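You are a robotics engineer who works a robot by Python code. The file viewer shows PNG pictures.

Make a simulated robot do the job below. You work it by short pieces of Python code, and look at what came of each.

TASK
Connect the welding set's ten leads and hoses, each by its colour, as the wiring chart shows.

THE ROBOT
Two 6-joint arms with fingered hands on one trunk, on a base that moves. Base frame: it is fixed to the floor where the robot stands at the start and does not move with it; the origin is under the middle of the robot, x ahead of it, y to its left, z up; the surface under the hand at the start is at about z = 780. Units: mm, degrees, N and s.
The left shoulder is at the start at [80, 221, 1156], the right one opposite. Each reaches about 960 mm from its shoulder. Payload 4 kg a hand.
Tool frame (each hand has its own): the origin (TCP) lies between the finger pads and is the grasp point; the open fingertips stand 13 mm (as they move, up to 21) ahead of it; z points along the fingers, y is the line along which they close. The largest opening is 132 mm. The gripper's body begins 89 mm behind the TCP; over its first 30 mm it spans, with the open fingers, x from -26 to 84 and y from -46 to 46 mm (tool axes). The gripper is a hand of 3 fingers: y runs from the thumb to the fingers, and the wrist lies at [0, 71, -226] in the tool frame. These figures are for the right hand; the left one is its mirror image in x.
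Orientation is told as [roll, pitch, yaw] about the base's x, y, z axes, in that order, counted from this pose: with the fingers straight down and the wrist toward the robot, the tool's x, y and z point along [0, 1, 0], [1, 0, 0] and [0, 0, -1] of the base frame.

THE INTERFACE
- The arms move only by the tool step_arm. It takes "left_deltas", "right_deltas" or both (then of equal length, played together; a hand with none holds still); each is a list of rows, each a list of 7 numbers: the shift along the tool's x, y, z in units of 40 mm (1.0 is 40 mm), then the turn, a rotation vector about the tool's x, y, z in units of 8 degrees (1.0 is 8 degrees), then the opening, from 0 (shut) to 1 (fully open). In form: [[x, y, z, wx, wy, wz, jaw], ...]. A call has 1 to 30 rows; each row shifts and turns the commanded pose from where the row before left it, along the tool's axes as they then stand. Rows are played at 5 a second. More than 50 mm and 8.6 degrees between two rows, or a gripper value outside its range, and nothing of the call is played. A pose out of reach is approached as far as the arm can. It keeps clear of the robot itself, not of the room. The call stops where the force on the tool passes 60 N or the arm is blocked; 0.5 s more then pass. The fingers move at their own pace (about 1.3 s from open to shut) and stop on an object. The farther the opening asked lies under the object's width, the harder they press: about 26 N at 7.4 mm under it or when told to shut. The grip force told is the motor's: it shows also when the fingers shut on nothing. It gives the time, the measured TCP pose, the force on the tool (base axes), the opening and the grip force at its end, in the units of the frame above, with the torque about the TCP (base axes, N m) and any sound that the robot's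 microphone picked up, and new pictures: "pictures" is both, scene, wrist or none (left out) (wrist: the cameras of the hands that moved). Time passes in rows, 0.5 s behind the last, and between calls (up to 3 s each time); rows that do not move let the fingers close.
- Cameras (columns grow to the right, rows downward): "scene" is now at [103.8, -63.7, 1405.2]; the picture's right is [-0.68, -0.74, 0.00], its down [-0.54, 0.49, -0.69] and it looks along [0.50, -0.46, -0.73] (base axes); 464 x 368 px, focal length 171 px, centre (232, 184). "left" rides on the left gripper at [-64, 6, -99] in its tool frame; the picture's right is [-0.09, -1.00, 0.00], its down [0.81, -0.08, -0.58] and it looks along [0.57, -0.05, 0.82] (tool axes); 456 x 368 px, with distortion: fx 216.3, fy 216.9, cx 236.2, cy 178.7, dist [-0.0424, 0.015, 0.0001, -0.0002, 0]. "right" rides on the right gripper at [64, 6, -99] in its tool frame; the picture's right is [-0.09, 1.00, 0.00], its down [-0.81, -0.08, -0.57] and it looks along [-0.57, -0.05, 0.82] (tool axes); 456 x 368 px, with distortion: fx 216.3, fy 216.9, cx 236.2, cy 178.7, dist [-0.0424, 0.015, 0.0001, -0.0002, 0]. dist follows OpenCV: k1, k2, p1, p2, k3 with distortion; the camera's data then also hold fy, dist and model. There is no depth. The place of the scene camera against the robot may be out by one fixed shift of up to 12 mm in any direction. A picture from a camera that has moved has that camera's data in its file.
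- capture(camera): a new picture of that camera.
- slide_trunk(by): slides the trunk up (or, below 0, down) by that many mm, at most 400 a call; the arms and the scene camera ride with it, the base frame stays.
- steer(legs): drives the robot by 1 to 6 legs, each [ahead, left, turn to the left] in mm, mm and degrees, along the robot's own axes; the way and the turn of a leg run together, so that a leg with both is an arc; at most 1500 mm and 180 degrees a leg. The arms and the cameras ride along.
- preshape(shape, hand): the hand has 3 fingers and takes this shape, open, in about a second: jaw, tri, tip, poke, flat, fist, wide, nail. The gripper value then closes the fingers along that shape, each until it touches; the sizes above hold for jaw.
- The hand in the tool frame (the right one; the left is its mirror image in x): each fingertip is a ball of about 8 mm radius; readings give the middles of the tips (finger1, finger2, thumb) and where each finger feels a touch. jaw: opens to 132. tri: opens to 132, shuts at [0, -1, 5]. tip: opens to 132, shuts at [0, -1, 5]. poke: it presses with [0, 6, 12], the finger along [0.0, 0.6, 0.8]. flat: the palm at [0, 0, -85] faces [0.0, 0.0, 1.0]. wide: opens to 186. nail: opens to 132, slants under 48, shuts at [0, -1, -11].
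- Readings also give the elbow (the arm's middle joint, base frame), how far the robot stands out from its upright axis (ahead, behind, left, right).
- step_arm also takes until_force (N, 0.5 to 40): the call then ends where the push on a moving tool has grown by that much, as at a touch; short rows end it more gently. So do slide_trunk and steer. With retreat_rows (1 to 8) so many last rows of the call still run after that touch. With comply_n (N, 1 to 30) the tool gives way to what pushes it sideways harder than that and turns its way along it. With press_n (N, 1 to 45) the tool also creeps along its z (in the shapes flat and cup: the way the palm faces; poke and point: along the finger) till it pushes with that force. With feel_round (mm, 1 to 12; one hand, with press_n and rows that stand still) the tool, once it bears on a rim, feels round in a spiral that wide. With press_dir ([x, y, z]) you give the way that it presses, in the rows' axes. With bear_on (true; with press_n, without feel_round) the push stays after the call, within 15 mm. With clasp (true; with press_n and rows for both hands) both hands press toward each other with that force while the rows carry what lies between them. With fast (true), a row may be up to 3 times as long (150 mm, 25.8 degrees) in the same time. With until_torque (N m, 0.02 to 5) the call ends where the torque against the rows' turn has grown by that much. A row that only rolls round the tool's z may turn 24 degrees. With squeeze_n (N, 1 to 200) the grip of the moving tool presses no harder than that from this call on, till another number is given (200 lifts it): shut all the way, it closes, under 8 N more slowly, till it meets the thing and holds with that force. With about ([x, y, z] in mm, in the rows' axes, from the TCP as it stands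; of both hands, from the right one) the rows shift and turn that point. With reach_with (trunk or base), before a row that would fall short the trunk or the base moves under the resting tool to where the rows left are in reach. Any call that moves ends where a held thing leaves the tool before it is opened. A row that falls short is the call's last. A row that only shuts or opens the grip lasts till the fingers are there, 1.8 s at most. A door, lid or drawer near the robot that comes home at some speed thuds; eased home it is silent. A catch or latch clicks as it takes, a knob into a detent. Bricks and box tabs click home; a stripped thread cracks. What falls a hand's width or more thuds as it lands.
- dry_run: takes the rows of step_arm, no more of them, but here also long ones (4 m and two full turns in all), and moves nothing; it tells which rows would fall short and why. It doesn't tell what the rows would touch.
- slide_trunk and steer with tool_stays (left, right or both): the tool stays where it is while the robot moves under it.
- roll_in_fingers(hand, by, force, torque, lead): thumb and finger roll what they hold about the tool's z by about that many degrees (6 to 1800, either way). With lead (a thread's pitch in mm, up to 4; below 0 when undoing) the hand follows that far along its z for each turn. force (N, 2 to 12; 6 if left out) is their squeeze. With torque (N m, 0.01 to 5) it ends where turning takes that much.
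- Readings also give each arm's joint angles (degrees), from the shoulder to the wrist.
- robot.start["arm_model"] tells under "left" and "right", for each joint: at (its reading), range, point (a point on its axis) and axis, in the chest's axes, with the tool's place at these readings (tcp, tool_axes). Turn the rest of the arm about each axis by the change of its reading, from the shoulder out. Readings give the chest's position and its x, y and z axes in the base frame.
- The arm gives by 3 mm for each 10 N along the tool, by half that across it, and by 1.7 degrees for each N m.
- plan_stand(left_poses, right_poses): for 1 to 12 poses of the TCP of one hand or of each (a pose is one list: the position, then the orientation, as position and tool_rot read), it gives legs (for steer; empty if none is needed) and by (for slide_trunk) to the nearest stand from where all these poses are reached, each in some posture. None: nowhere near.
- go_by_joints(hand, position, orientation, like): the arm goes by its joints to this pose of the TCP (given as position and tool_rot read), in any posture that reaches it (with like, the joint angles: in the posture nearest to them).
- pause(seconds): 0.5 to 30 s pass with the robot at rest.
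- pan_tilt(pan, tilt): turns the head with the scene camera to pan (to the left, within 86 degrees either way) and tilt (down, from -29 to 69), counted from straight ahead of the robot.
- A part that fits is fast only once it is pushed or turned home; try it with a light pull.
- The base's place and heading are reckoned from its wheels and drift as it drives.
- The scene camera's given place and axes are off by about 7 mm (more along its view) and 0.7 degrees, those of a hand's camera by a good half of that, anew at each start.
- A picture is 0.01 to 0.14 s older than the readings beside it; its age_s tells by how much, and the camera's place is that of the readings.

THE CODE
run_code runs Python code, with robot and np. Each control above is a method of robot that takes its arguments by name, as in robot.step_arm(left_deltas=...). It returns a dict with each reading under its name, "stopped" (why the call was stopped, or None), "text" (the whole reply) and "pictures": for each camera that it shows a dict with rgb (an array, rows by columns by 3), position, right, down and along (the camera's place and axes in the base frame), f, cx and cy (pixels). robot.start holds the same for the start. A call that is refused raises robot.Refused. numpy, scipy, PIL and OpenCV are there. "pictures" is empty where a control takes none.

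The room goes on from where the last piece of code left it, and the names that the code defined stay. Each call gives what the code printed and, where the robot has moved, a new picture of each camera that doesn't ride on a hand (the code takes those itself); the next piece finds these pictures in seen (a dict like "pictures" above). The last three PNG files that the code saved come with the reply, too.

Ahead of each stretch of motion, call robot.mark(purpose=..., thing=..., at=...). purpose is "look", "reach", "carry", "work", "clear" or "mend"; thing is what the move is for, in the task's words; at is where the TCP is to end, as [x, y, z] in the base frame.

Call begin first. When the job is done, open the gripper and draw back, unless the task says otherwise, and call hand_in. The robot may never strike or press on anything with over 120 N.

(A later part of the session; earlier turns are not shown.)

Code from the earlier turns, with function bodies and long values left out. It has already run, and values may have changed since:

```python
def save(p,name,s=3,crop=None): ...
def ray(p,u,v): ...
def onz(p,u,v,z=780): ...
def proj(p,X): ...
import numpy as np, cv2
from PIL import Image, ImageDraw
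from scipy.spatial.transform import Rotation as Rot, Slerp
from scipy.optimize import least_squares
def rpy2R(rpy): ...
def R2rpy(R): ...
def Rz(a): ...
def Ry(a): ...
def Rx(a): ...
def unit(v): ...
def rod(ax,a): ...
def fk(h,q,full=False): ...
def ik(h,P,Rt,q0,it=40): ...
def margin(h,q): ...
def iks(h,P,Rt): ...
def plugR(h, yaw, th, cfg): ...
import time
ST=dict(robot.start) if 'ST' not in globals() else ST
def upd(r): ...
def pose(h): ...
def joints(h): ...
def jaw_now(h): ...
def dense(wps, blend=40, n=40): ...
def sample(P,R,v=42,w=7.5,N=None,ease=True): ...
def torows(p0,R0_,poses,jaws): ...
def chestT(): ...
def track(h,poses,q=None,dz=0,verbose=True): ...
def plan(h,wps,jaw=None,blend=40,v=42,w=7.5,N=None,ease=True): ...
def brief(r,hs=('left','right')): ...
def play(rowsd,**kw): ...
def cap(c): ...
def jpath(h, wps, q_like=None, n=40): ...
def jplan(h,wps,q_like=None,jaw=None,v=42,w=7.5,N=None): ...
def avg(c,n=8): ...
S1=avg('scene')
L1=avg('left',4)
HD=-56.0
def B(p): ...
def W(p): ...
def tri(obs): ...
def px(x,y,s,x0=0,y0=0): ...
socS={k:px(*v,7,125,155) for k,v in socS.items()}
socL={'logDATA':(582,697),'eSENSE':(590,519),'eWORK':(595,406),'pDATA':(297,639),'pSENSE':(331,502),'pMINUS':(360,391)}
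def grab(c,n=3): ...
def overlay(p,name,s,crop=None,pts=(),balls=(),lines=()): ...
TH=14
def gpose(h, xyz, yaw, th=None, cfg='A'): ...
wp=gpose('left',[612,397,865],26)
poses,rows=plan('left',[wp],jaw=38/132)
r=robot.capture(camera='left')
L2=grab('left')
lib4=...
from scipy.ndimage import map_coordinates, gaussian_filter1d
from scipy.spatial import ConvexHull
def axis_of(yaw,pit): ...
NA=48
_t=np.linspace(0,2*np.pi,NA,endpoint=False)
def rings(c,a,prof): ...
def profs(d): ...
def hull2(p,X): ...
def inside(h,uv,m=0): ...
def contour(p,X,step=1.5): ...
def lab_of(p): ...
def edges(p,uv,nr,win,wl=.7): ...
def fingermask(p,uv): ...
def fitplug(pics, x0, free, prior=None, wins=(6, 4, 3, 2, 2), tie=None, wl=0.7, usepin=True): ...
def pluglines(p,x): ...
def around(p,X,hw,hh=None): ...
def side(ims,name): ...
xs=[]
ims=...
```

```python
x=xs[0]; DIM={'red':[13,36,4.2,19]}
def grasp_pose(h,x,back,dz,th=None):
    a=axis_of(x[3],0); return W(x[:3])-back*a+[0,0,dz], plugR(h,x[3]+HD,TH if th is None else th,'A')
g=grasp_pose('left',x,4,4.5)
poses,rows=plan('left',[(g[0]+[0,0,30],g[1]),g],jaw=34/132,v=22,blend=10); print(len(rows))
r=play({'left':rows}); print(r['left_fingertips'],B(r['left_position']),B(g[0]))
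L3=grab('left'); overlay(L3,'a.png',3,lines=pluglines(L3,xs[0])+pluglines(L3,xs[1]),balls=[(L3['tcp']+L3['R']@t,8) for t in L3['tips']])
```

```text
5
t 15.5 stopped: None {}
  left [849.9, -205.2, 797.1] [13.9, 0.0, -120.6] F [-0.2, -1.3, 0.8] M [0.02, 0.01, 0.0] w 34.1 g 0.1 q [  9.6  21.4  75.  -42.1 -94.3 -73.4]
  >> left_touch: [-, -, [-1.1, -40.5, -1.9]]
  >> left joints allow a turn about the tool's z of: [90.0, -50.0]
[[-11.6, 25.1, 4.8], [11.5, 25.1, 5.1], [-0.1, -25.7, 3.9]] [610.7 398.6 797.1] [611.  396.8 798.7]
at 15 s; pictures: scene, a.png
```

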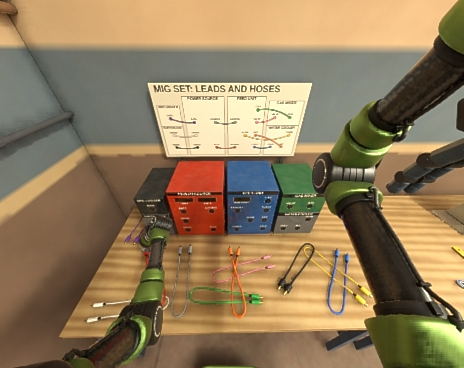

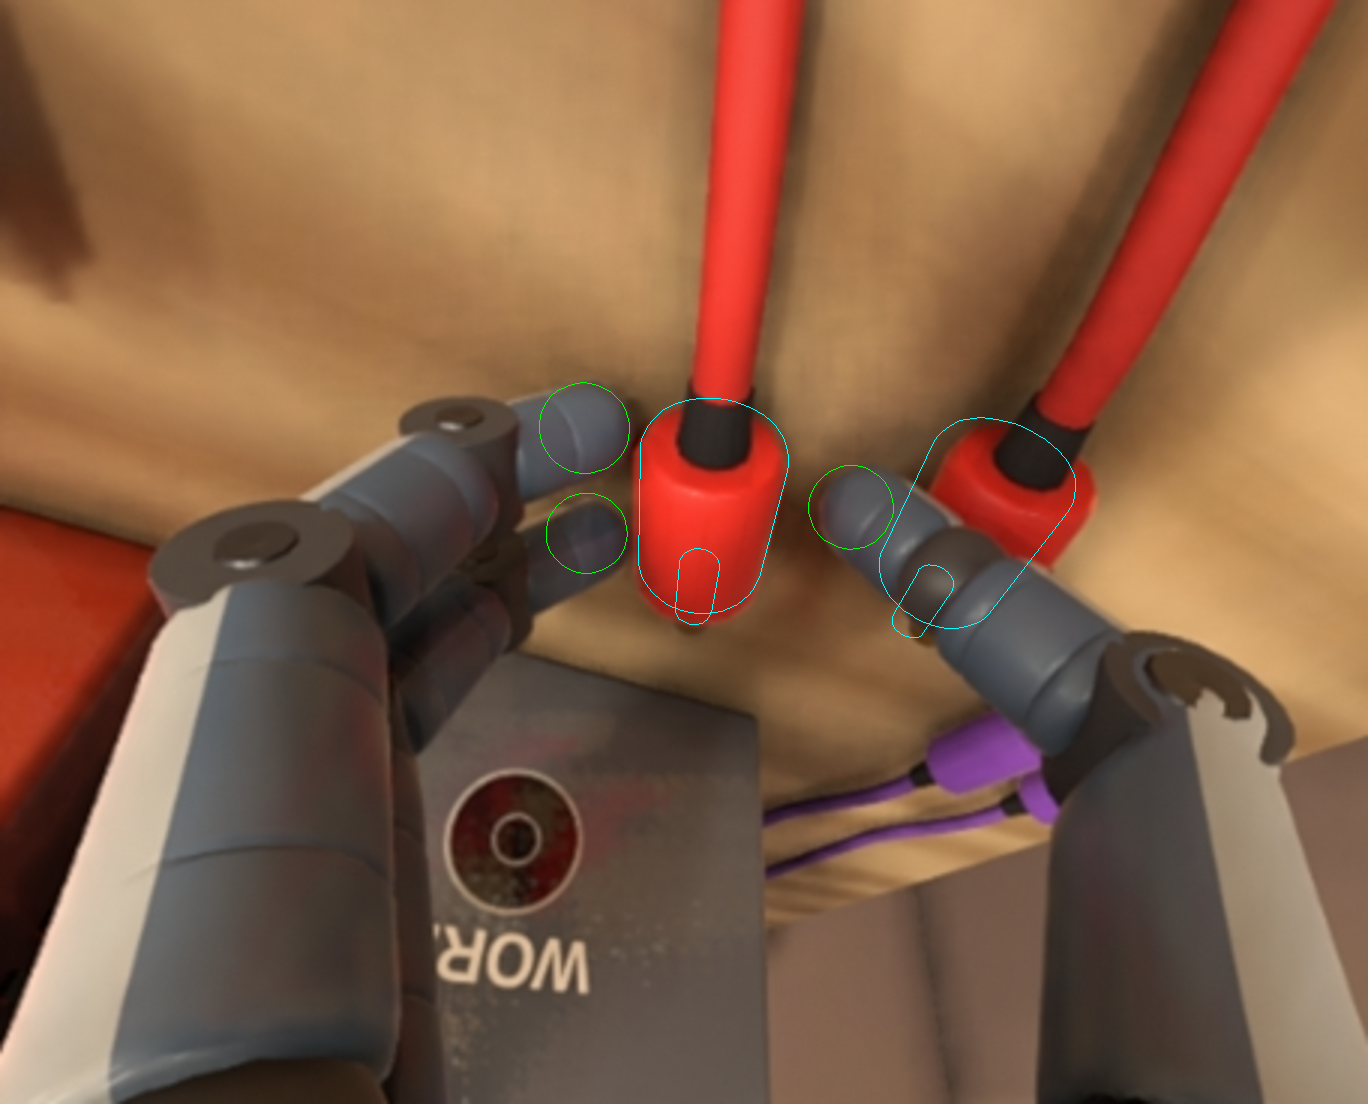

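```python
r=play({'left':[[0,0,0,0,0,0,0.0]]}); print(r['left_fingertips'],B(r['left_position']))
L4=grab('left')
x4,e=fitplug([L4],np.r_[xs[0][:5],DIM['red']],range(5),prior={4:5}); print(x4,e)
def inhand(p,x): return p['R'].T@(W(x[:3])-p['tcp']), p['R'].T@axis_of(x[3],x[4])
print(inhand(L4,x4)[0],inhand(L4,x4)[1]*100)
overlay(L4,'a.png',7,(150,100,330,240),lines=pluglines(L4,x4),balls=[(L4['tcp']+L4['R']@t,8) for t in L4['tips']])
```

```text
t 16.8 stopped: None {}
  left [850.0, -204.9, 796.7] [13.9, 0.0, -120.6] F [-0.8, 0.3, -0.1] M [0.03, 0.01, 0.0] w 22.2 g 26.0 q [  9.6  21.4  75.  -42.1 -94.3 -73.4]
  >> left_mean force: [-0.24, -0.2, 0.28]
  >> left_touch: [[-9.0, 12.5, 4.1], [10.3, 13.2, 5.4], [0.6, -11.9, 4.2]]
  >> right_mean force: [-0.05, -0.08, 0.09]
  >> left joints allow a turn about the tool's z of: [90.0, -50.0]
[[-12.3, 17.8, 4.8], [11.7, 16.4, 5.6], [-0.1, -18.0, 2.9]] [610.5 398.8 796.7]
[612.3 400.5 798.2  28.6  -5.1  13.   36.    4.2  19. ] 0.24307959138153917
[ 2.6 -0.7 -0.9] [94.4 -5.6 32.5]
at 17 s; pictures: scene, a.png
```

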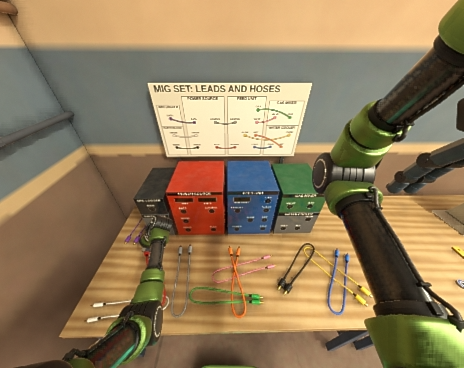

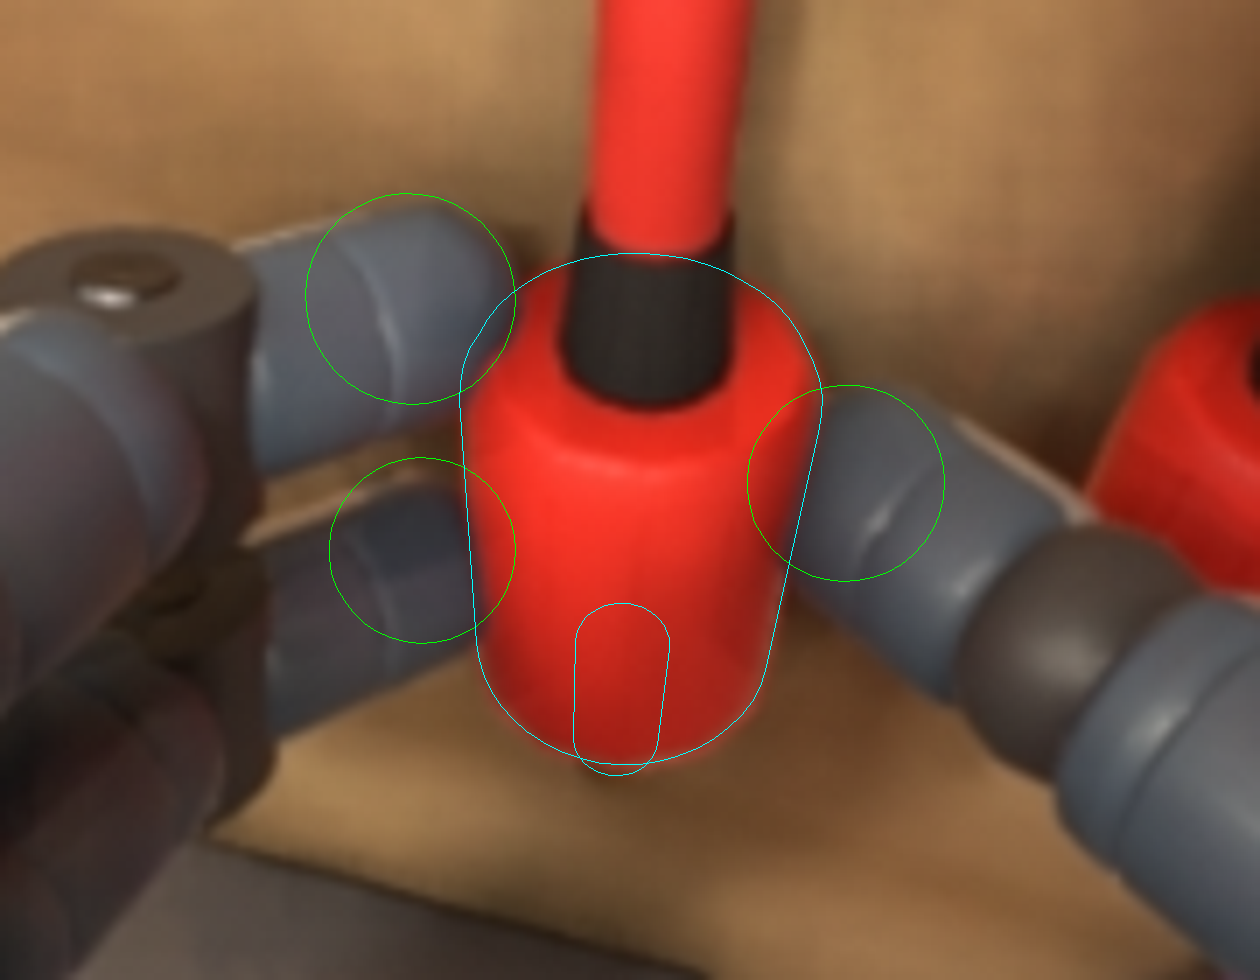

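```python
for p in (L2,L3,L4):
    x_,e=fitplug([p],np.r_[xs[0][:5],DIM['red']],range(5),prior={4:5}); print(x_,round(e,2),inhand(p,x_)[0],inhand(p,x_)[1]*100)
for pp in ([L2,L3],[L1,L2,L3],[L1,L3]):
    x_,e=fitplug(pp,np.r_[xs[0][:5],DIM['red']],range(9),prior={4:5}); print(x_,round(e,2))
lib5 = r'''
PYAW=1.2
def ringpts(c,R_,t,pyaw=None):
    a=axis_of(PYAW if pyaw is None else pyaw,0); e1=np.cross([0,0,1.],a)
    return W(c)+R_*(np.cos(t)[:,None]*e1+np.sin(t)[:,None]*np.array([0,0,1.]))
def ringscore(p,c,R_,t):
    L=lab_of(p)[...,0]; f=lambda r:map_coordinates(L,proj(p,ringpts(c,r,t))[0].T[::-1],order=1,mode='nearest')
    z=proj(p,W(c))[1]; d=1.8*z/p['f']
    m=f(R_); return np.clip(np.minimum(m-f(R_-d),m-f(R_+d)+8),-3,15)
def findring(p,c0,R_=19,search=12):
    # returns points on the outer white ring of a socket
    t=np.linspace(0,2*np.pi,40,endpoint=False); best=(-1e9,None,None)
    for dy in np.arange(-search,search+.1,1.):
        for dz in np.arange(-search,search+.1,1.):
            c=np.array(c0,float)+[0,dy,dz]; sc=ringscore(p,c,R_,t).mean()
            if sc>best[0]: best=(sc,c,R_)
    c=best[1]; L=lab_of(p)[...,0]; t=np.linspace(0,2*np.pi,90,endpoint=False); rr=R_
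    for win in (2.5,1.8,1.5):
        X=ringpts(c,rr,t); uv=proj(p,X)[0]; nr=proj(p,ringpts(c,rr+.5,t))[0]-uv; nr/=np.linalg.norm(nr,axis=1)[:,None]
        s=np.arange(-win-2,win+2.01,.2); Q=uv[:,None]+s[None,:,None]*nr[:,None]
        pr=map_coordinates(L,[Q[...,1],Q[...,0]],order=1,mode='nearest'); g=-gaussian_filter1d(pr,4,axis=1,order=2)*25
        g[:,np.abs(s)>win]=-99; k=g.argmax(1); pk=g.max(1)
        ok=(pk>1.5)&(np.abs(s[k])<win-.1)&(uv[:,0]>3)&(uv[:,1]>3)&(uv[:,0]<L.shape[1]-3)&(uv[:,1]<L.shape[0]-3)
        E=(uv+s[k][:,None]*nr)[ok]; tt=t[ok]; nn=nr[ok]
        if ok.sum()<12: return None
        so=least_squares(lambda v:((proj(p,ringpts([c[0],v[0],v[1]],v[2],tt))[0]-E)*nn).sum(1),[c[1],c[2],rr],loss='cauchy',f_scale=.3)
        c=np.array([c[0],so.x[0],so.x[1]]); rr=so.x[2]
    inl=np.abs(so.fun)<.7
    return dict(c=c,r=rr,uv=proj(p,W(c))[0],n=int(inl.sum()),err=float(np.median(np.abs(so.fun))),E=E[inl],t=tt[inl],nr=nn[inl],score=best[0])
'''
exec(lib5); open('lib5.py','w').write(lib5)
print()
RO={}
for k,v in socL.items():
    o,d=ray(L1,*px(*v,2.5)); ob=B(o); db=Rz(-HD)@d; c0=ob+db*(715-ob[0])/db[0]
    for nm,p in (('L1',L1),('L2',L2),('L3',L3)):
        uv=proj(p,W(c0))[0]
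        if not(10<uv[0]<446 and 10<uv[1]<358): continue
        f=findring(p,c0,18.5,8)
        if f: print(k,nm,f['c'],round(f['r'],2),f['n'],round(f['err'],2),round(f['score'],1)); RO[k,nm]=(p,f)
for k,ns in (('eWORK',('L1','L3')),('eSENSE',('L1','L2'))):
    X,e=tri([(RO[k,n][0],*RO[k,n][1]['uv']) for n in ns]); print(k,B(X),e)
```

```text
[614.9 398.6 793.8  25.3  -2.   13.   36.    4.2  19. ] 0.13 [-14.1  -0.8  70.2] [96.1  1.1 27.6]
[614.9 397.8 796.6  25.7  -2.6  13.   36.    4.2  19. ] 0.14 [3.3 2.5 1.3] [95.9 -0.4 28.4]
[612.3 400.5 798.2  28.6  -5.1  13.   36.    4.2  19. ] 0.24 [ 2.6 -0.7 -0.9] [94.4 -5.6 32.5]
[612.1 396.4 799.5  26.   -2.3  12.5  35.1   4.1  18.3] 0.32
[615.2 398.4 794.4  25.4   0.9  13.   34.1   4.2  17.7] 0.33
[617.8 399.4 793.5  25.5  -1.   13.4  37.    4.9  13.2] 0.2

logDATA L1 [ 715.   399.4 1002.9] 16.55 90 0.09 4.3
eSENSE L1 [715.  399.  901.4] 16.69 90 0.09 5.2
eSENSE L2 [715.  401.5 905.1] 17.42 90 0.08 4.7
eWORK L1 [715.  398.6 821.8] 16.79 90 0.09 6.3
eWORK L2 [715.  401.3 821.2] 17.42 56 0.09 6.0
eWORK L3 [715.  400.4 830.2] 17.32 90 0.1 4.2
pDATA L1 [715.  239.4 982.6] 17.97 45 0.33 5.3
pSENSE L1 [715.  241.4 903.6] 16.38 90 0.09 3.8
pMINUS L1 [715.  241.4 825.4] 16.42 90 0.09 4.4
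eWORK [692.5 395.9 835.5] [np.float64(1.4), np.float64(1.4)]
eSENSE [697.5 397.3 908.1] [np.float64(1.2), np.float64(1.2)]
at 17 s; pictures: none, as the robot has not moved
```

```python
lib6 = r'''
def corrected(p,mount,noise=None):
    # mount: shift (mm) and turn (deg) in the camera's own axes; noise: shift and turn of the reading in base axes
    raw=p.get('raw',p); Rc=np.array([raw['right'],raw['down'],raw['along']]).T
    pos=np.array(raw['position'])+Rc@mount[:3]; Rc=Rc@Rot.from_rotvec(mount[3:6],degrees=True).as_matrix()
    if noise is not None:
        N=Rot.from_rotvec(noise[3:],degrees=True).as_matrix(); o=raw.get('tcp',pos); pos=o+N@(pos-o)+noise[:3]; Rc=N@Rc
    q=dict(p); q.update(position=pos,right=Rc[:,0],down=Rc[:,1],along=Rc[:,2],raw=raw); return q
def planex(y): return PX0-y*np.tan(np.radians(PYAW))
def bundle(verbose=True):
    global PX0,PYAW,RING,MOUNT,SOC
    names=list(SOC); pics=[]
    for p,k,f in ROBS:
        if not any(p is q for q in pics): pics.append(p)
    idx=lambda p:[i for i,q in enumerate(pics) if q is p][0]
    ob=[(idx(p),names.index(k),f['E'][::4],f['t'][::4],f['nr'][::4]) for p,k,f in ROBS]
    cams=['left','right','scene']; n=len(names)
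    v0=np.r_[PX0,PYAW,RING,np.concatenate([MOUNT[c] for c in cams]),np.array([SOC[k] for k in names]).ravel(),np.zeros(6*len(pics))]
    def un(v): return v[0],v[1],v[2],dict(zip(cams,v[3:21].reshape(3,6))),v[21:21+2*n].reshape(n,2),v[21+2*n:].reshape(-1,6)
    def res(v):
        x0,yw,rr,M,S,Nz=un(v); C=np.c_[x0-S[:,0]*np.tan(np.radians(yw)),S]
        Q=[corrected(p,M[p['cam']],Nz[i]) for i,p in enumerate(pics)]; out=[]
        for i,k,E,t,nr in ob: out.append(((proj(Q[i],ringpts(C[k],rr,t,yw))[0]-E)*nr).sum(1)/.25)
        q=corrected(S1,M['scene'])
        out.append(((proj(q,np.array([W(c) for c in C]))[0]-np.array([socS[k] for k in names]))/.35).ravel())
        out+= [M[c]/np.array([2.3,2.3,3,.25,.25,.25]) for c in cams[:2]]+[M['scene']/np.array([4,4,7,.45,.45,.45]),(Nz/np.array([.9,.9,.9,.1,.1,.1])).ravel()]
        for a,b in SAMEZ: out.append([(S[names.index(a),1]-S[names.index(b),1])/1.0])
        return np.concatenate(out)
    so=least_squares(res,v0,loss='soft_l1',f_scale=2,max_nfev=12)
    PX0,PYAW,RING,MOUNT,S,Nz=un(so.x); SOC=dict(zip(names,S))
    if verbose:
        sd=np.sqrt(np.diag(np.linalg.inv(so.jac.T@so.jac)))
        print('plane %.1f yaw %.2f ring %.2f'%(PX0,PYAW,RING),'sd',np.round(sd[:3],2).tolist(),'rms',round(float(np.sqrt(np.mean(so.fun**2))),2))
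        for c in cams: print(c,np.round(MOUNT[c],2).tolist())
        print('noise sd',np.round(Nz.std(0),2).tolist())
    return Nz
def socket(k): return np.r_[planex(SOC[k][0]),SOC[k]]
'''
exec(lib6); open('lib6.py','w').write(lib6)
PX0=705.;RING=15.6;MOUNT={c:np.zeros(6) for c in ('left','right','scene')}
SOC={}
for k,v in socS.items():
    o,d=ray(S1,*v); ob=B(o); db=Rz(-HD)@d; SOC[k]=(ob+db*(720-ob[0])/db[0])[1:]
SAMEZ=[('pMINUS','pPLUS'),('pPLUS','fPOWER'),('fPOWER','fCOLD'),('pDATA','pCONTROL'),('pCONTROL','fCONTROL'),('fCONTROL','fVALVE'),('cCOLD','cHOT')]
ROBS=[(p,k[0],f) for k,(p,f) in RO.items() if f['err']<.2]
Nz=bundle(); print(Nz)
for k in SOC: print(k,socket(k))
```

```text
plane 705.0 yaw 1.17 ring 15.58 sd [4.0, 0.4, 0.12] rms 1.74
left [0.22, 0.27, 0.04, -0.76, 0.15, -0.64]
right [0.0, 0.0, 0.0, -0.0, 0.0, 0.0]
scene [0.0, 0.04, -0.05, -0.73, -0.12, -0.42]
noise sd [0.09, 0.12, 0.12, 0.08, 0.13, 0.18]
[[-0.  -0.1 -0.  -0.2  0.2 -0.2]
 [ 0.1 -0.   0.2 -0.1 -0.1  0.1]
 [ 0.2  0.2 -0.  -0.   0.1  0.2]]
logDATA [ 696.9  399.7 1005.9]
eSENSE [696.9 398.7 912.3]
eWORK [696.9 398.3 837.7]
pDATA [700.  247.5 990.6]
pSENSE [700.  248.6 915.5]
pMINUS [699.9 249.2 842.4]
pCONTROL [702.8 108.9 993.3]
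pPLUS [702.8 109.8 847.2]
fCONTROL [705.4 -19.8 995. ]
fPOWER [705.4 -17.7 851.8]
fFLOW [706.8 -87.1 925.6]
fGAS [ 708.3 -160.2 1061.7]
fVALVE [ 708.3 -159.8  998.7]
fHOT [ 708.3 -159.4  928.3]
fCOLD [ 708.3 -159.1  856.3]
gVALVE [ 710.6 -270.8 1026.2]
gGAS [ 712.5 -366.5 1028.6]
cCOLD [ 710.5 -270.6  858.3]
cHOT [ 712.1 -346.9  860. ]
cFLOW [ 712.9 -383.6  932.9]
at 17 s; pictures: none, as the robot has not moved
```

```python
lib6=lib6.replace("so=least_squares(res,v0,loss='soft_l1',f_scale=2,max_nfev=12)","so=least_squares(res,v0,method='lm',max_nfev=6*len(v0),xtol=1e-5,ftol=1e-5)")
exec(lib6)
t0=time.time();Nz=bundle(); print(Nz,time.time()-t0)
for k in SOC: print(k,socket(k))
q=corrected(S1,MOUNT['scene'])
for a in [(186,560),(352,558),(372,558),(697,555),(716,552),(1016,548),(1043,545),(1297,543)]: print(B(onz(q,*px(*a,7,125,155))))
```

```text
plane 709.2 yaw 1.51 ring 15.54 sd [3.33, 0.3, 0.1] rms 0.45
left [0.54, 1.1, 3.78, -0.01, 0.01, 0.04]
right [-0.0, 0.0, 0.0, 0.0, 0.0, -0.0]
scene [-0.43, 3.45, -6.92, -0.78, -0.08, -0.22]
noise sd [0.15, 0.53, 0.31, 0.02, 0.02, 0.01]
[[ 0.2 -0.5  0.4  0.  -0.   0. ]
 [ 0.  -0.3 -0.  -0.   0.   0. ]
 [-0.2  0.7 -0.3  0.   0.  -0. ]] 0.5529916286468506
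logDATA [ 698.7  398.7 1002.8]
eSENSE [698.7 398.4 907.9]
eWORK [698.7 398.2 833.2]
pDATA [702.6 248.5 983.7]
pSENSE [702.6 249.3 908.5]
pMINUS [702.6 249.4 834.4]
pCONTROL [706.3 110.5 983.6]
pPLUS [706.2 111.5 834.6]
fCONTROL [709.7 -18.9 983.4]
fPOWER [709.6 -17.2 834.8]
fFLOW [711.5 -87.4 909.7]
fGAS [ 713.4 -161.2 1048. ]
fVALVE [ 713.4 -161.1  983.4]
fHOT [ 713.4 -161.2  910.6]
fCOLD [ 713.4 -161.5  834.9]
gVALVE [ 716.4 -274.9 1009. ]
gGAS [ 719.  -373.8 1009.3]
cCOLD [ 716.4 -276.1  834.6]
cHOT [ 718.5 -355.2  834.6]
cFLOW [ 719.5 -392.6  909.4]
[703.5 468.4 780. ]
[706.8 333.3 780. ]
[706.9 316.9 780. ]
[712.3  50.8 780. ]
[715.4  35.3 780. ]
[ 721.6 -212.5  780. ]
[ 724.8 -235.4  780. ]
[ 728.8 -446.7  780. ]
at 17 s; pictures: none, as the robot has not moved
```

```python
lib7 = r'''
def grab(c,n=2):
    p=avg(c,n); p['cam']=c
    if c in ('left','right'):
        p['tcp'],p['R']=pose(c); p['tips']=np.array(ST[c+'_fingertips'])
    return corrected(p,MOUNT[c])
def recor(p): return corrected(p,MOUNT[p['cam']])
def tcp_for(h,cen,yaw,pit,ih,Rnow):
    # TCP pose that puts the held plug's middle at cen (base) with the given heading and pitch; ih = (middle, axis) in the tool frame
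    R=plugR(h,yaw+HD,TH,'A') if Rnow is None else Rnow
    a0=R@ih[1]; a1=axis_of(yaw,pit); v=np.cross(a0,a1); s=np.linalg.norm(v)
    if s>1e-9: R=Rot.from_rotvec(v/s*np.arctan2(s,a0@a1)).as_matrix()@R
    return cen-R@ih[0],R
def standoff(h,k,ih,dim,gap,Rnow=None):
    n=axis_of(PYAW,0); return tcp_for(h,W(socket(k))-n*(dim[1]/2+dim[3]+gap),PYAW,0,ih,Rnow)
def x_from(p,ih,dim):
    a=Rz(-HD)@p['R']@ih[1]; return np.r_[B(p['tcp']+p['R']@ih[0]),np.degrees(np.arctan2(a[1],a[0])),np.degrees(np.arcsin(a[2])),dim]
'''
exec(lib7); open('lib7.py','w').write(lib7)
L4=recor(L4); x4,e=fitplug([L4],np.r_[x4[:5],DIM['red']],range(5),prior={4:5}); ih=inhand(L4,x4); print(ih[0],ih[1]*100)
ih=(ih[0],unit([np.cos(np.radians(16)),-0.04,np.sin(np.radians(16))]))
g=standoff('left','fPOWER',ih,DIM['red'],18); print(B(g[0]),R2rpy(g[1]))
p0,R_=pose('left')
wps=[(p0+[0,0,75],R_),(W([630,60,870]),g[1]),g]
poses,rows=plan('left',wps,blend=[50,50]); track('left',poses); print(len(rows))
robot.mark(purpose='carry',thing='red lead, first plug, to FEED UNIT POWER',at=g[0].round().tolist())
r=play({'left':rows}); print(B(r['left_position']))
L5=grab('left'); S2=grab('scene')
x5,e=fitplug([L5],x_from(L5,ih,DIM['red']),range(5),prior={4:5}); print(x5,e,inhand(L5,x5)[0],inhand(L5,x5)[1]*100)
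overlay(L5,'a.png',3,lines=pluglines(L5,x5)+[ringpts(socket(k),RING,np.linspace(0,6.3,40)) for k in ('fPOWER','fFLOW','pPLUS')])
save(S2,'b.png',4.5,(55,170,385,340))
```

```text
[ 7.1 -1.8  4.2] [97.  -5.8 23.4]
[646.6 -20.3 836.9] [  16.     0.  -146.8]
left margin 8.5 end q [ -32.   36.   58.  -42. -101.  -59.]
13
t 20.7 stopped: None {}
  left [523.5, -469.6, 835.8] [15.9, 0.4, -146.7] F [-0.5, 0.0, -0.8] M [0.0, -0.02, -0.08] w 21.1 g 25.5 q [ -32.3   35.2   58.6  -42.7 -101.8  -58.9]
  >> left_touch: [[-8.8, 13.0, 4.0], [11.2, 13.1, 6.4], [-0.2, -12.7, 4.0]]
  >> left joints allow a turn about the tool's z of: [110.0, -50.0]
[647.3 -19.9 835.8]
[660.  -16.5 826.    2.1  15.3  13.   36.    4.2  19. ] 0.2401528881858637 [ 9.4 -3.5 12.9] [99.9 -4.9  1.1]
at 21 s; pictures: scene, a.png, b.png
```

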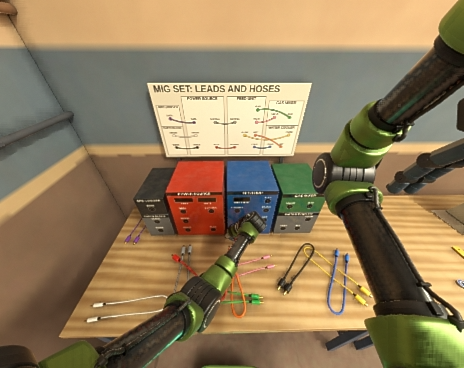

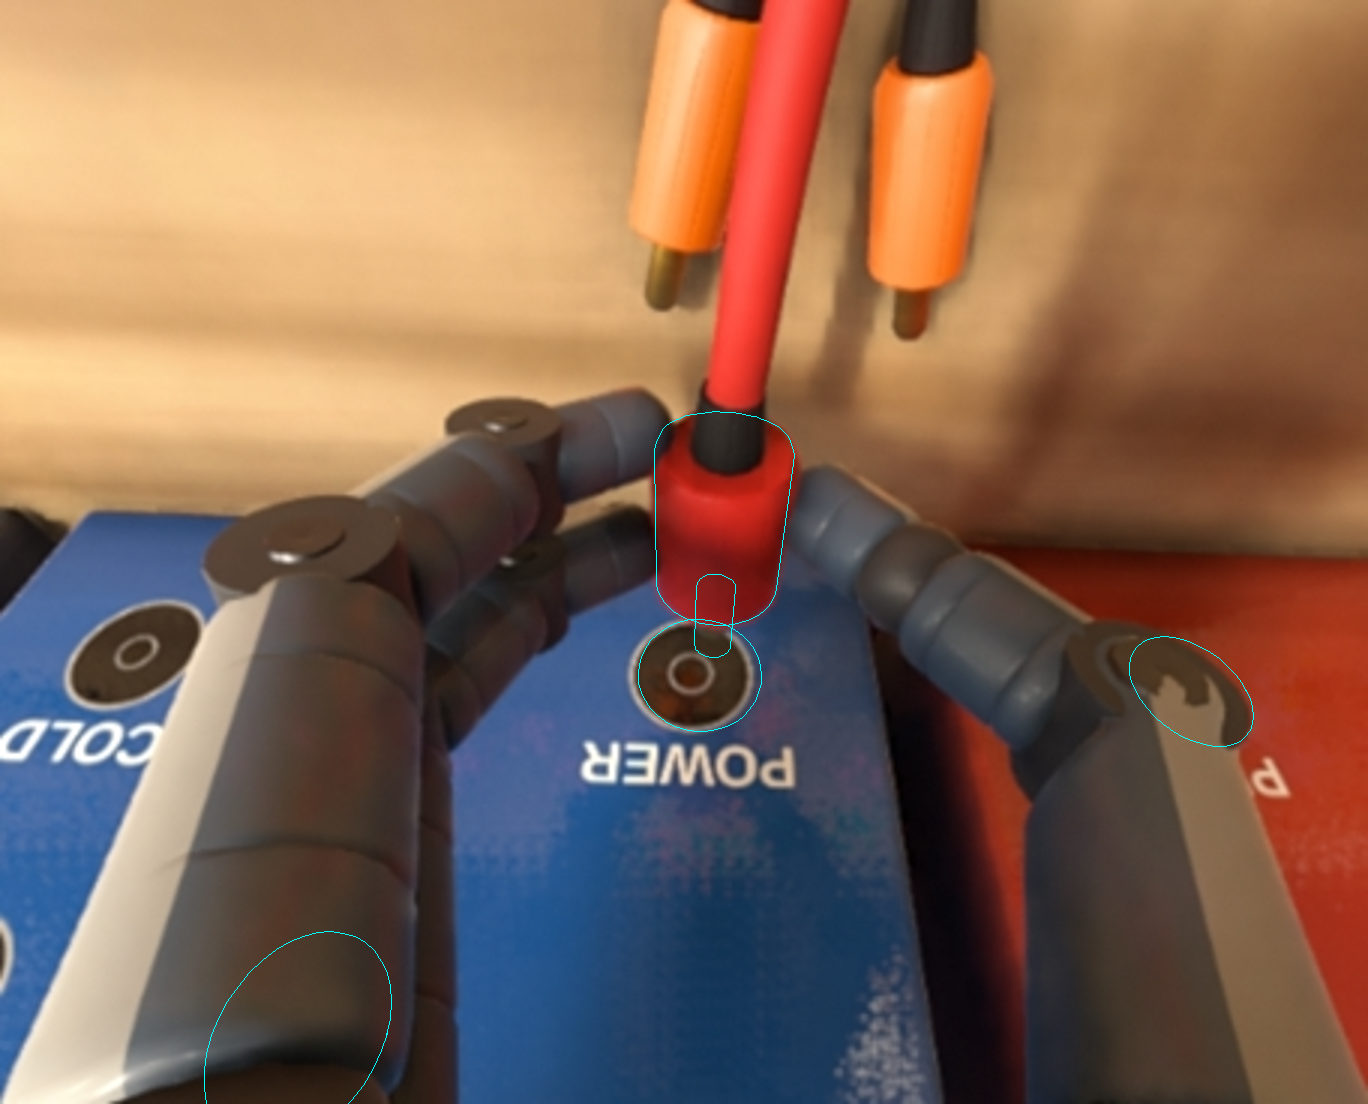

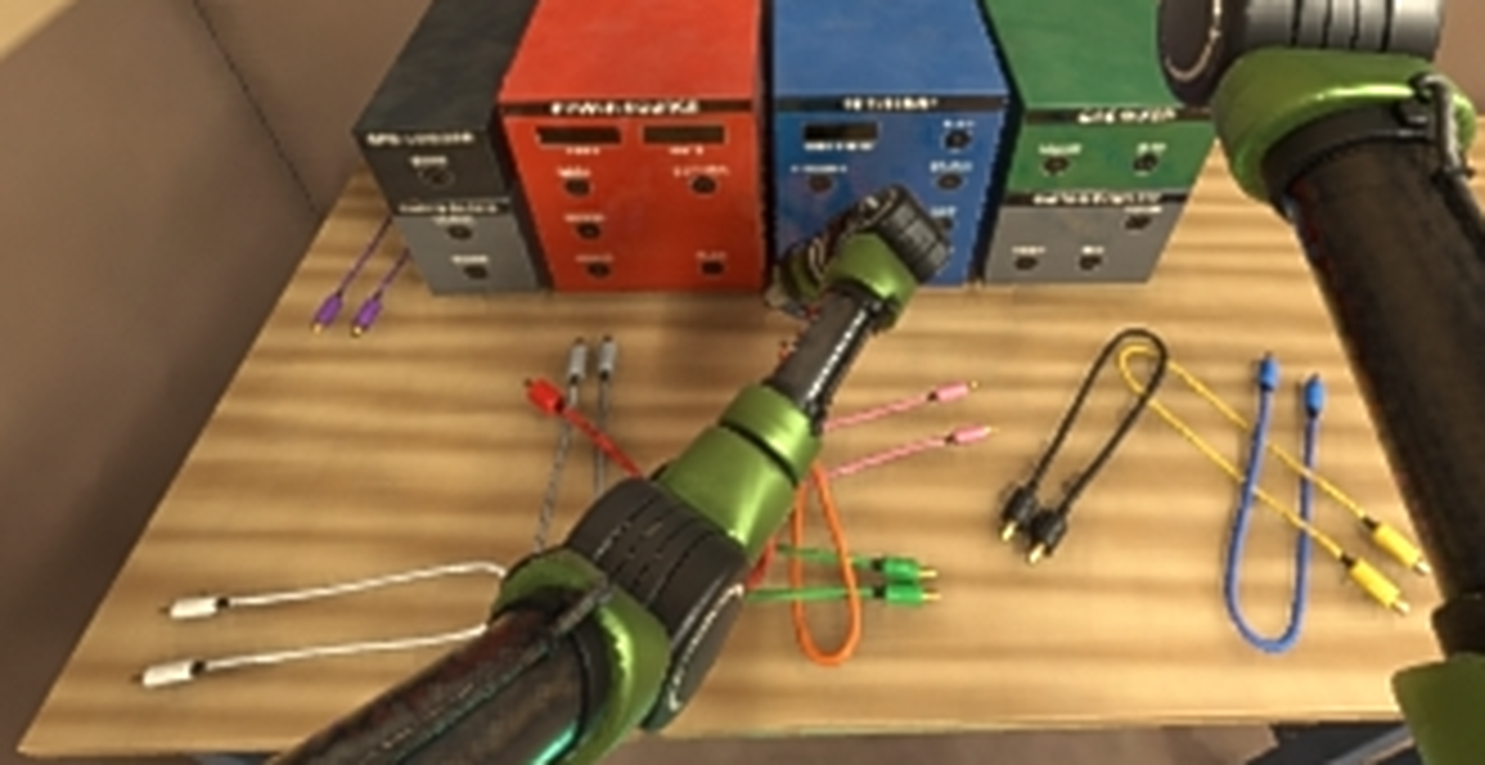

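```python
def zoom(p,crop,s,gam=1):
    a=(255*(p['rgb']/255.)**gam).astype(np.uint8); im=Image.fromarray(a).crop(crop); return im.resize((int(im.width*s),int(im.height*s)),Image.BICUBIC)
side([zoom(L4,(205,105,280,250),7,.7),zoom(L5,(205,105,280,250),7,.7),zoom(L2,(210,55,270,150),7,.7)],'a.png')
f=findring(L5,socket('fPOWER'),RING,6); print({k:f[k] for k in ('c','r','n','err')})
f2=findring(L5,socket('fCOLD'),RING,6); print({k:f2[k] for k in ('c','r','n','err')})
ROBS+= [(L5,'fPOWER',f),(L5,'fCOLD',f2)]
print(bundle()); print(socket('fPOWER'))
```

```text
{'c': array([709.6, -19.5, 834.9]), 'r': np.float64(14.883204388252043), 'n': 90, 'err': 0.09341682469614317}
{'c': array([ 713.4, -158.6,  835.9]), 'r': np.float64(14.799365923472752), 'n': 90, 'err': 0.028660568847733894}
plane 715.6 yaw 2.11 ring 15.62 sd [2.27, 0.15, 0.1] rms 0.5
left [-1.26, 0.71, 4.67, 0.01, 0.32, -0.0]
right [-0.0, 0.0, 0.0, -0.0, 0.0, -0.0]
scene [0.54, 2.28, -9.07, -0.63, -0.06, -0.52]
noise sd [0.28, 0.7, 0.51, 0.04, 0.03, 0.01]
[[ 0.1 -0.8  0.4  0.  -0.   0. ]
 [ 0.3 -0.6 -0.1 -0.1  0.   0. ]
 [ 0.2  0.6 -0.8  0.   0.   0. ]
 [-0.4  0.7  0.5  0.  -0.   0. ]]
[716.4 -20.  830.9]
at 21 s; pictures: a.png
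```

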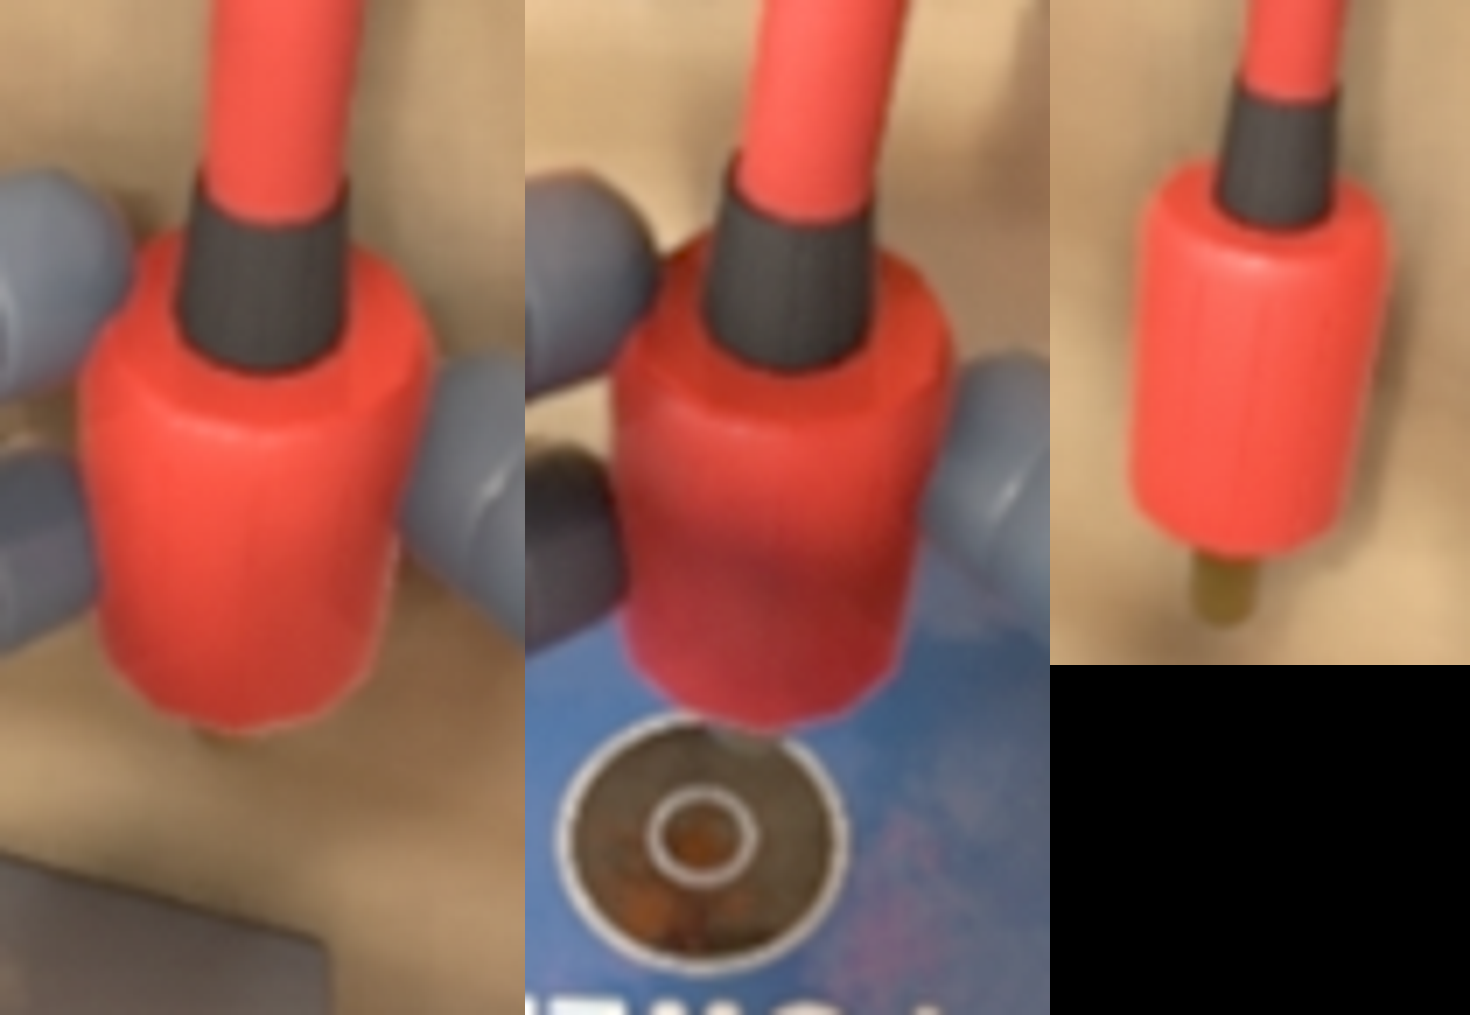

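```python
L1,L2,L3,L4,L5=[recor(p) for p in (L1,L2,L3,L4,L5)]
for pp in ([L1,L2],[L1,L2,L3]):
    x_,e=fitplug(pp,np.r_[618,398,791,25,0,DIM['red']],[0,1,2,3,5,6,7,8]); print(x_,round(e,2))
def ringdepth(p,k):
    # socket centre from one picture, its distance taken from the ring's size
    f=findring(p,socket(k),RING,5); o=B(p['position']); return o+(f['c']-o)*RING/f['r'],f
sc,f=ringdepth(L5,'fPOWER'); print('socket',sc)
def tip_of(x): return B(W(x[:3])+axis_of(x[3],x[4])*(x[6]/2+x[8]))
ims=[]
for pit in (-3,0,3,6):
    x0=x_from(L5,ih,DIM['red']); x0[4]=pit
    x_,e=fitplug([L5],x0,range(4),wins=(3,2,2)); print(pit,x_[:5],round(e,3),'tip',tip_of(x_),inhand(L5,x_)[0])
    ims.append(overlay(L5,'t.png',5,(205,105,280,250),lines=pluglines(L5,x_)))
side(ims,'a.png')
```

```text
[616.2 398.9 795.7  25.3   0.   12.6  34.5   4.1  17.7] 0.12
[617.4 398.8 794.8  26.4   0.   12.8  34.6   4.1  17.2] 0.42
socket [717.3 -20.1 830.4]
-3 [655.5 -18.  830.9   1.7  -3. ] 0.234 tip [692.4 -16.9 828.9] [ 6.5 -2.   7. ]
0 [656.5 -17.9 829.7   2.    0. ] 0.204 tip [693.5 -16.6 829.7] [ 7.1 -2.   8.4]
3 [657.3 -17.9 828.7   2.3   3. ] 0.226 tip [694.2 -16.4 830.6] [ 7.6 -2.1  9.6]
6 [658.  -17.9 827.8   2.7   6. ] 0.256 tip [694.8 -16.2 831.6] [ 8.  -2.1 10.6]
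at 21 s; pictures: t.png, a.png
```

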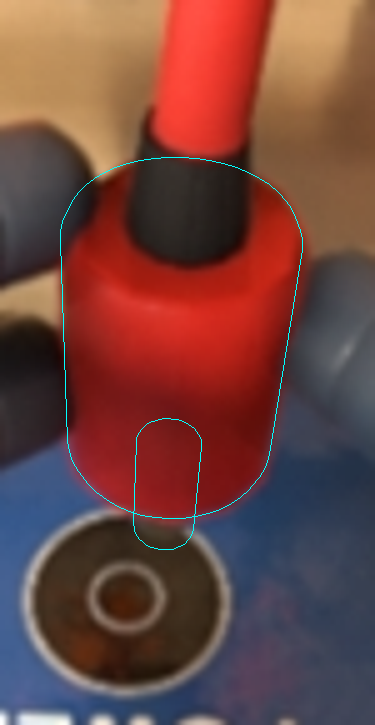

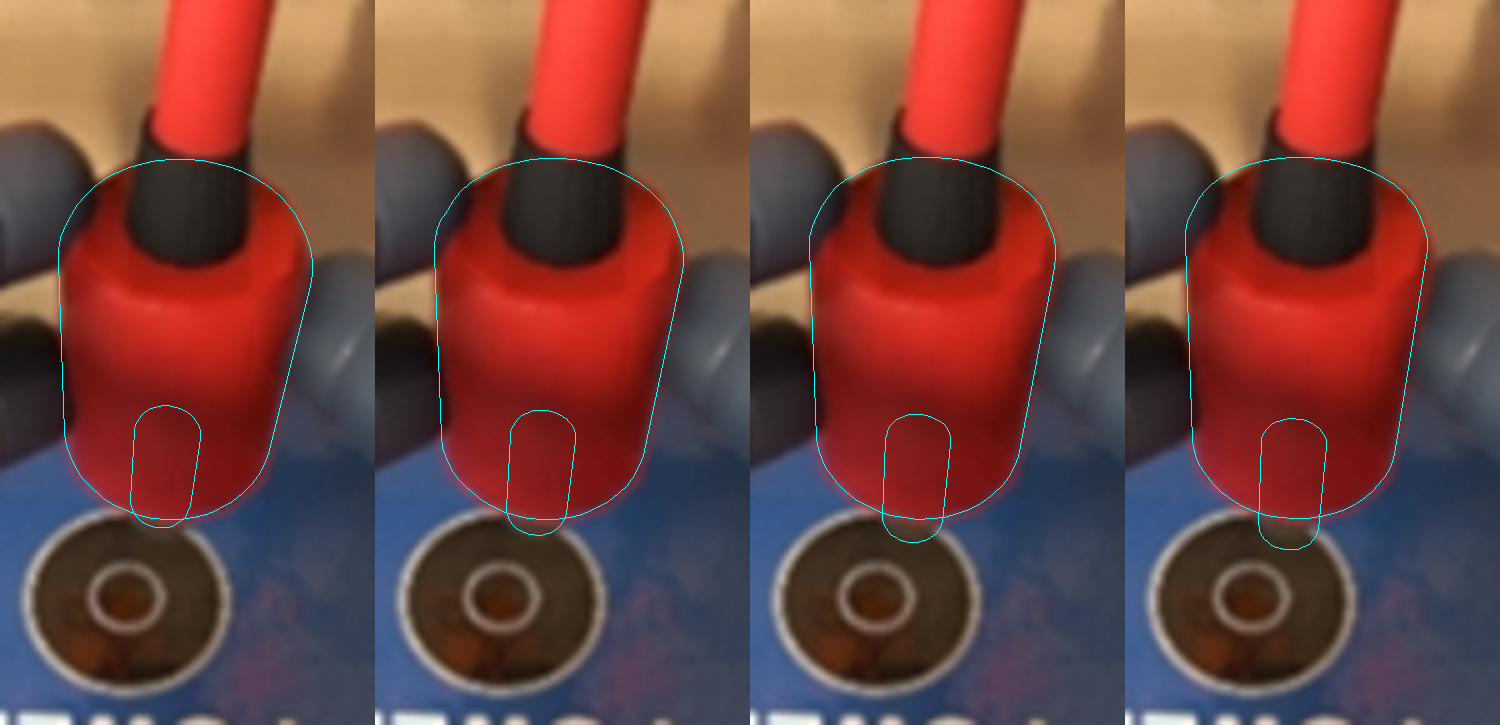

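```python
DIM['red']=[12.6,34.5,4.1,17.7]
x0=x_from(L5,ih,DIM['red']); x0[4]=0
x5,e=fitplug([L5],x0,range(4),wins=(3,2,2)); ih=inhand(L5,x5); print(x5,tip_of(x5),ih[0],ih[1]*100)
n_=axis_of(PYAW,0); d=DIM['red']
g=tcp_for('left',W(sc)-n_*(d[1]/2+d[3]+4),PYAW,0,ih,pose('left')[1]); print(B(g[0])-B(pose('left')[0]))
poses,rows=plan('left',[g],v=12)
robot.mark(purpose='carry',thing='red lead, first plug, into FEED UNIT POWER',at=(g[0]+22*n_).round().tolist())
r=play({'left':rows}); print(B(r['left_position']),B(g[0]))
L6=grab('left')
x6,e=fitplug([L6],x_from(L6,ih,DIM['red']),range(4),wins=(3,2,2)); sc6,f=ringdepth(L6,'fPOWER'); print(tip_of(x6),sc6,f['n'],f['err'])
overlay(L6,'a.png',7,(175,120,305,260),lines=pluglines(L6,x6)+[ringpts(sc6,RING,np.linspace(0,6.3,40))],pts=[W(sc6),W(tip_of(x6))])
```

```text
[653.1 -18.2 832.6   1.8   0.   12.6  34.5   4.1  17.7] [688.1 -17.1 832.6] [ 4.7 -1.7  4.7] [96.1 -4.4 27.4]
[25.2 -3.3 -2.2]
t 21.9 stopped: None {}
  left [532.1, -492.6, 833.4] [15.9, 0.5, -146.7] F [0.2, 0.3, -0.8] M [0.0, 0.02, -0.06] w 21.1 g 26.1 q [-31.3  40.4  49.1 -42.3 -98.  -56.7]
  >> left_touch: [[-8.8, 13.3, 4.0], [10.8, 12.4, 5.6], [0.0, -11.6, 4.1]]
  >> left joints allow a turn about the tool's z of: [110.0, -240.0]
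[671.2 -25.6 833.4] [672.6 -23.2 833.6]
[713.4 -21.1 831.5] [717.2 -21.2 831. ] 63 0.09415944779905973
at 22 s; pictures: scene, a.png
```

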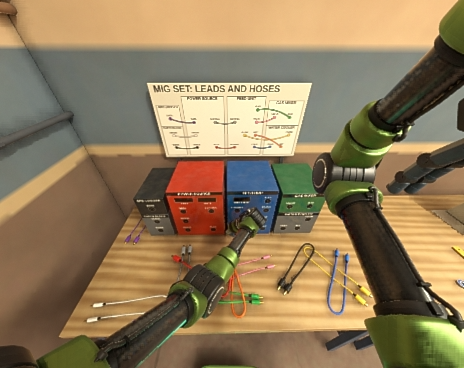

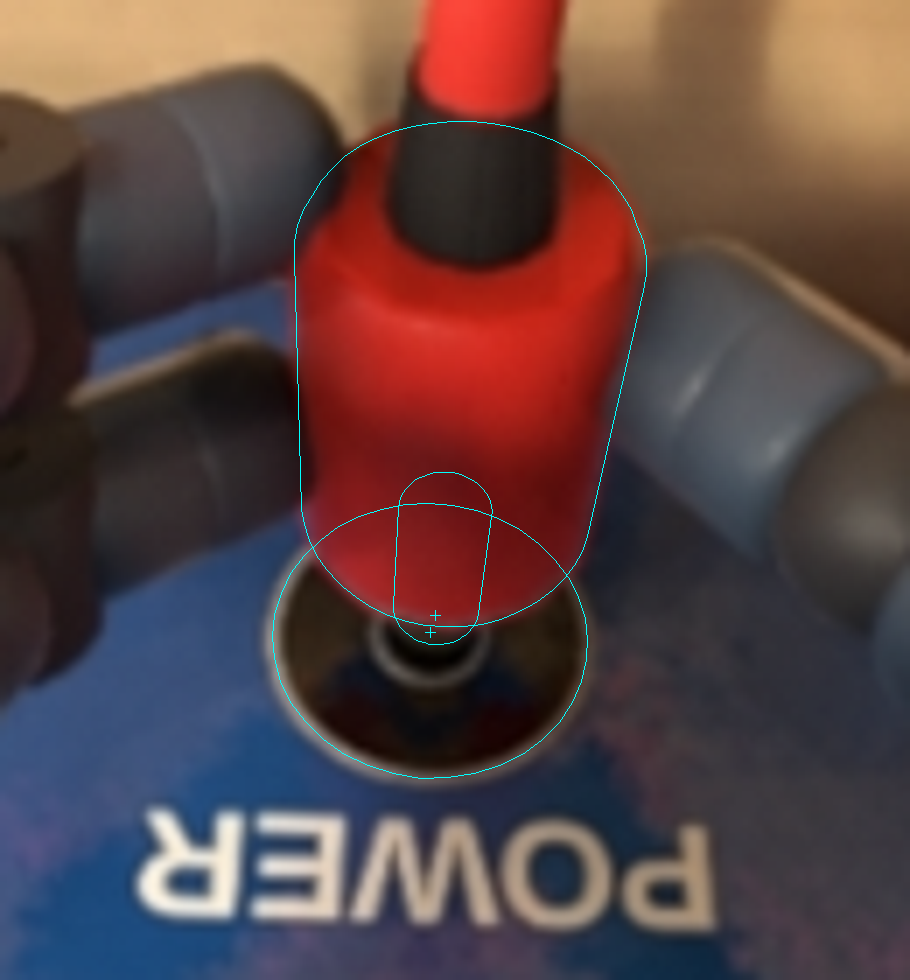

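```python
p0,R_=pose('left'); dr=R_.T@n_
robot.mark(purpose='work',thing='red lead, first plug, pressed home in FEED UNIT POWER',at=(p0+22*n_).round().tolist())
r=play({'left':[[0,0,0,0,0,0,0]]*10},press_n=15,press_dir=dr.tolist()); print(r['text'][:600]); print('went',Rz(-HD)@(pose('left')[0]-p0),'F',Rz(-HD)@np.array(r['left_ft_force']))
L7=grab('left')
x7,e=fitplug([L7],x_from(L7,ih,DIM['red']),range(4),wins=(4,3,2,2),usepin=False); sc7,f=ringdepth(L7,'fPOWER'); print(tip_of(x7),sc7,f['n'],f['err'],inhand(L7,x7)[0])
overlay(L7,'a.png',7,(175,120,305,260))
```

```text
t 24.1 stopped: None {}
  left [544.0, -504.4, 833.4] [15.6, 0.6, -146.9] F [-7.7, 10.4, 2.6] M [0.02, 0.0, -0.07] w 21.7 g 26.2 q [-30.4  45.   40.5 -42.  -94.6 -55. ]
  >> left_mean force: [-3.61, 5.23, 0.32]
  >> left_touch: [[-9.0, 12.9, 4.1], [11.3, 13.0, 6.1], [0.2, -11.4, 4.4]]
  >> right_mean force: [0.04, -0.01, -0.03]
  >> left joints allow a turn about the tool's z of: [100.0, -30.0]
time: 24.1
left_position: [544.0, -504.4, 833.4]
left_tool_rot: [15.6, 0.6, -146.9]
left_ft_force: [-7.7, 10.4, 2.6]
left_mean force: [-3.61, 5.23, 0.32]
left_moment: [0.02, 0.0, -0.07]
left_gripper_width: 21.7
left_finger_force: 26.2
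left_shape: jaw
left_fingertips: [[-12.3, 17.8, 4.8], [11.7, 16.4, 5.6], [-0.1, -18.0, 2.9]]
left_touch: [[-9.0, 12.9, 4.1], [11.3, 13.0, 6.1], [0.2, -11.4, 4.4]]
left_joint angles: [-30.4, 45.0, 0.0, 40.5, -42.0, -94.6, -55.0]
left_elbow: [426.8, -153.3, 1115.2]
right_position: [111.9, -255.4, 1470.4]
right_tool_rot: [0.1, 0.2, -55.7]
right_ft_force: [-0.7, 0.6,
went [16.4  3.3  0. ] F [-12.9  -0.6   2.6]
[724.6 -20.8 833.4] [714.  -20.7 831.8] 51 0.0841212552703482 [ 2.  -0.7  0.3]
at 24 s; pictures: scene, a.png
```

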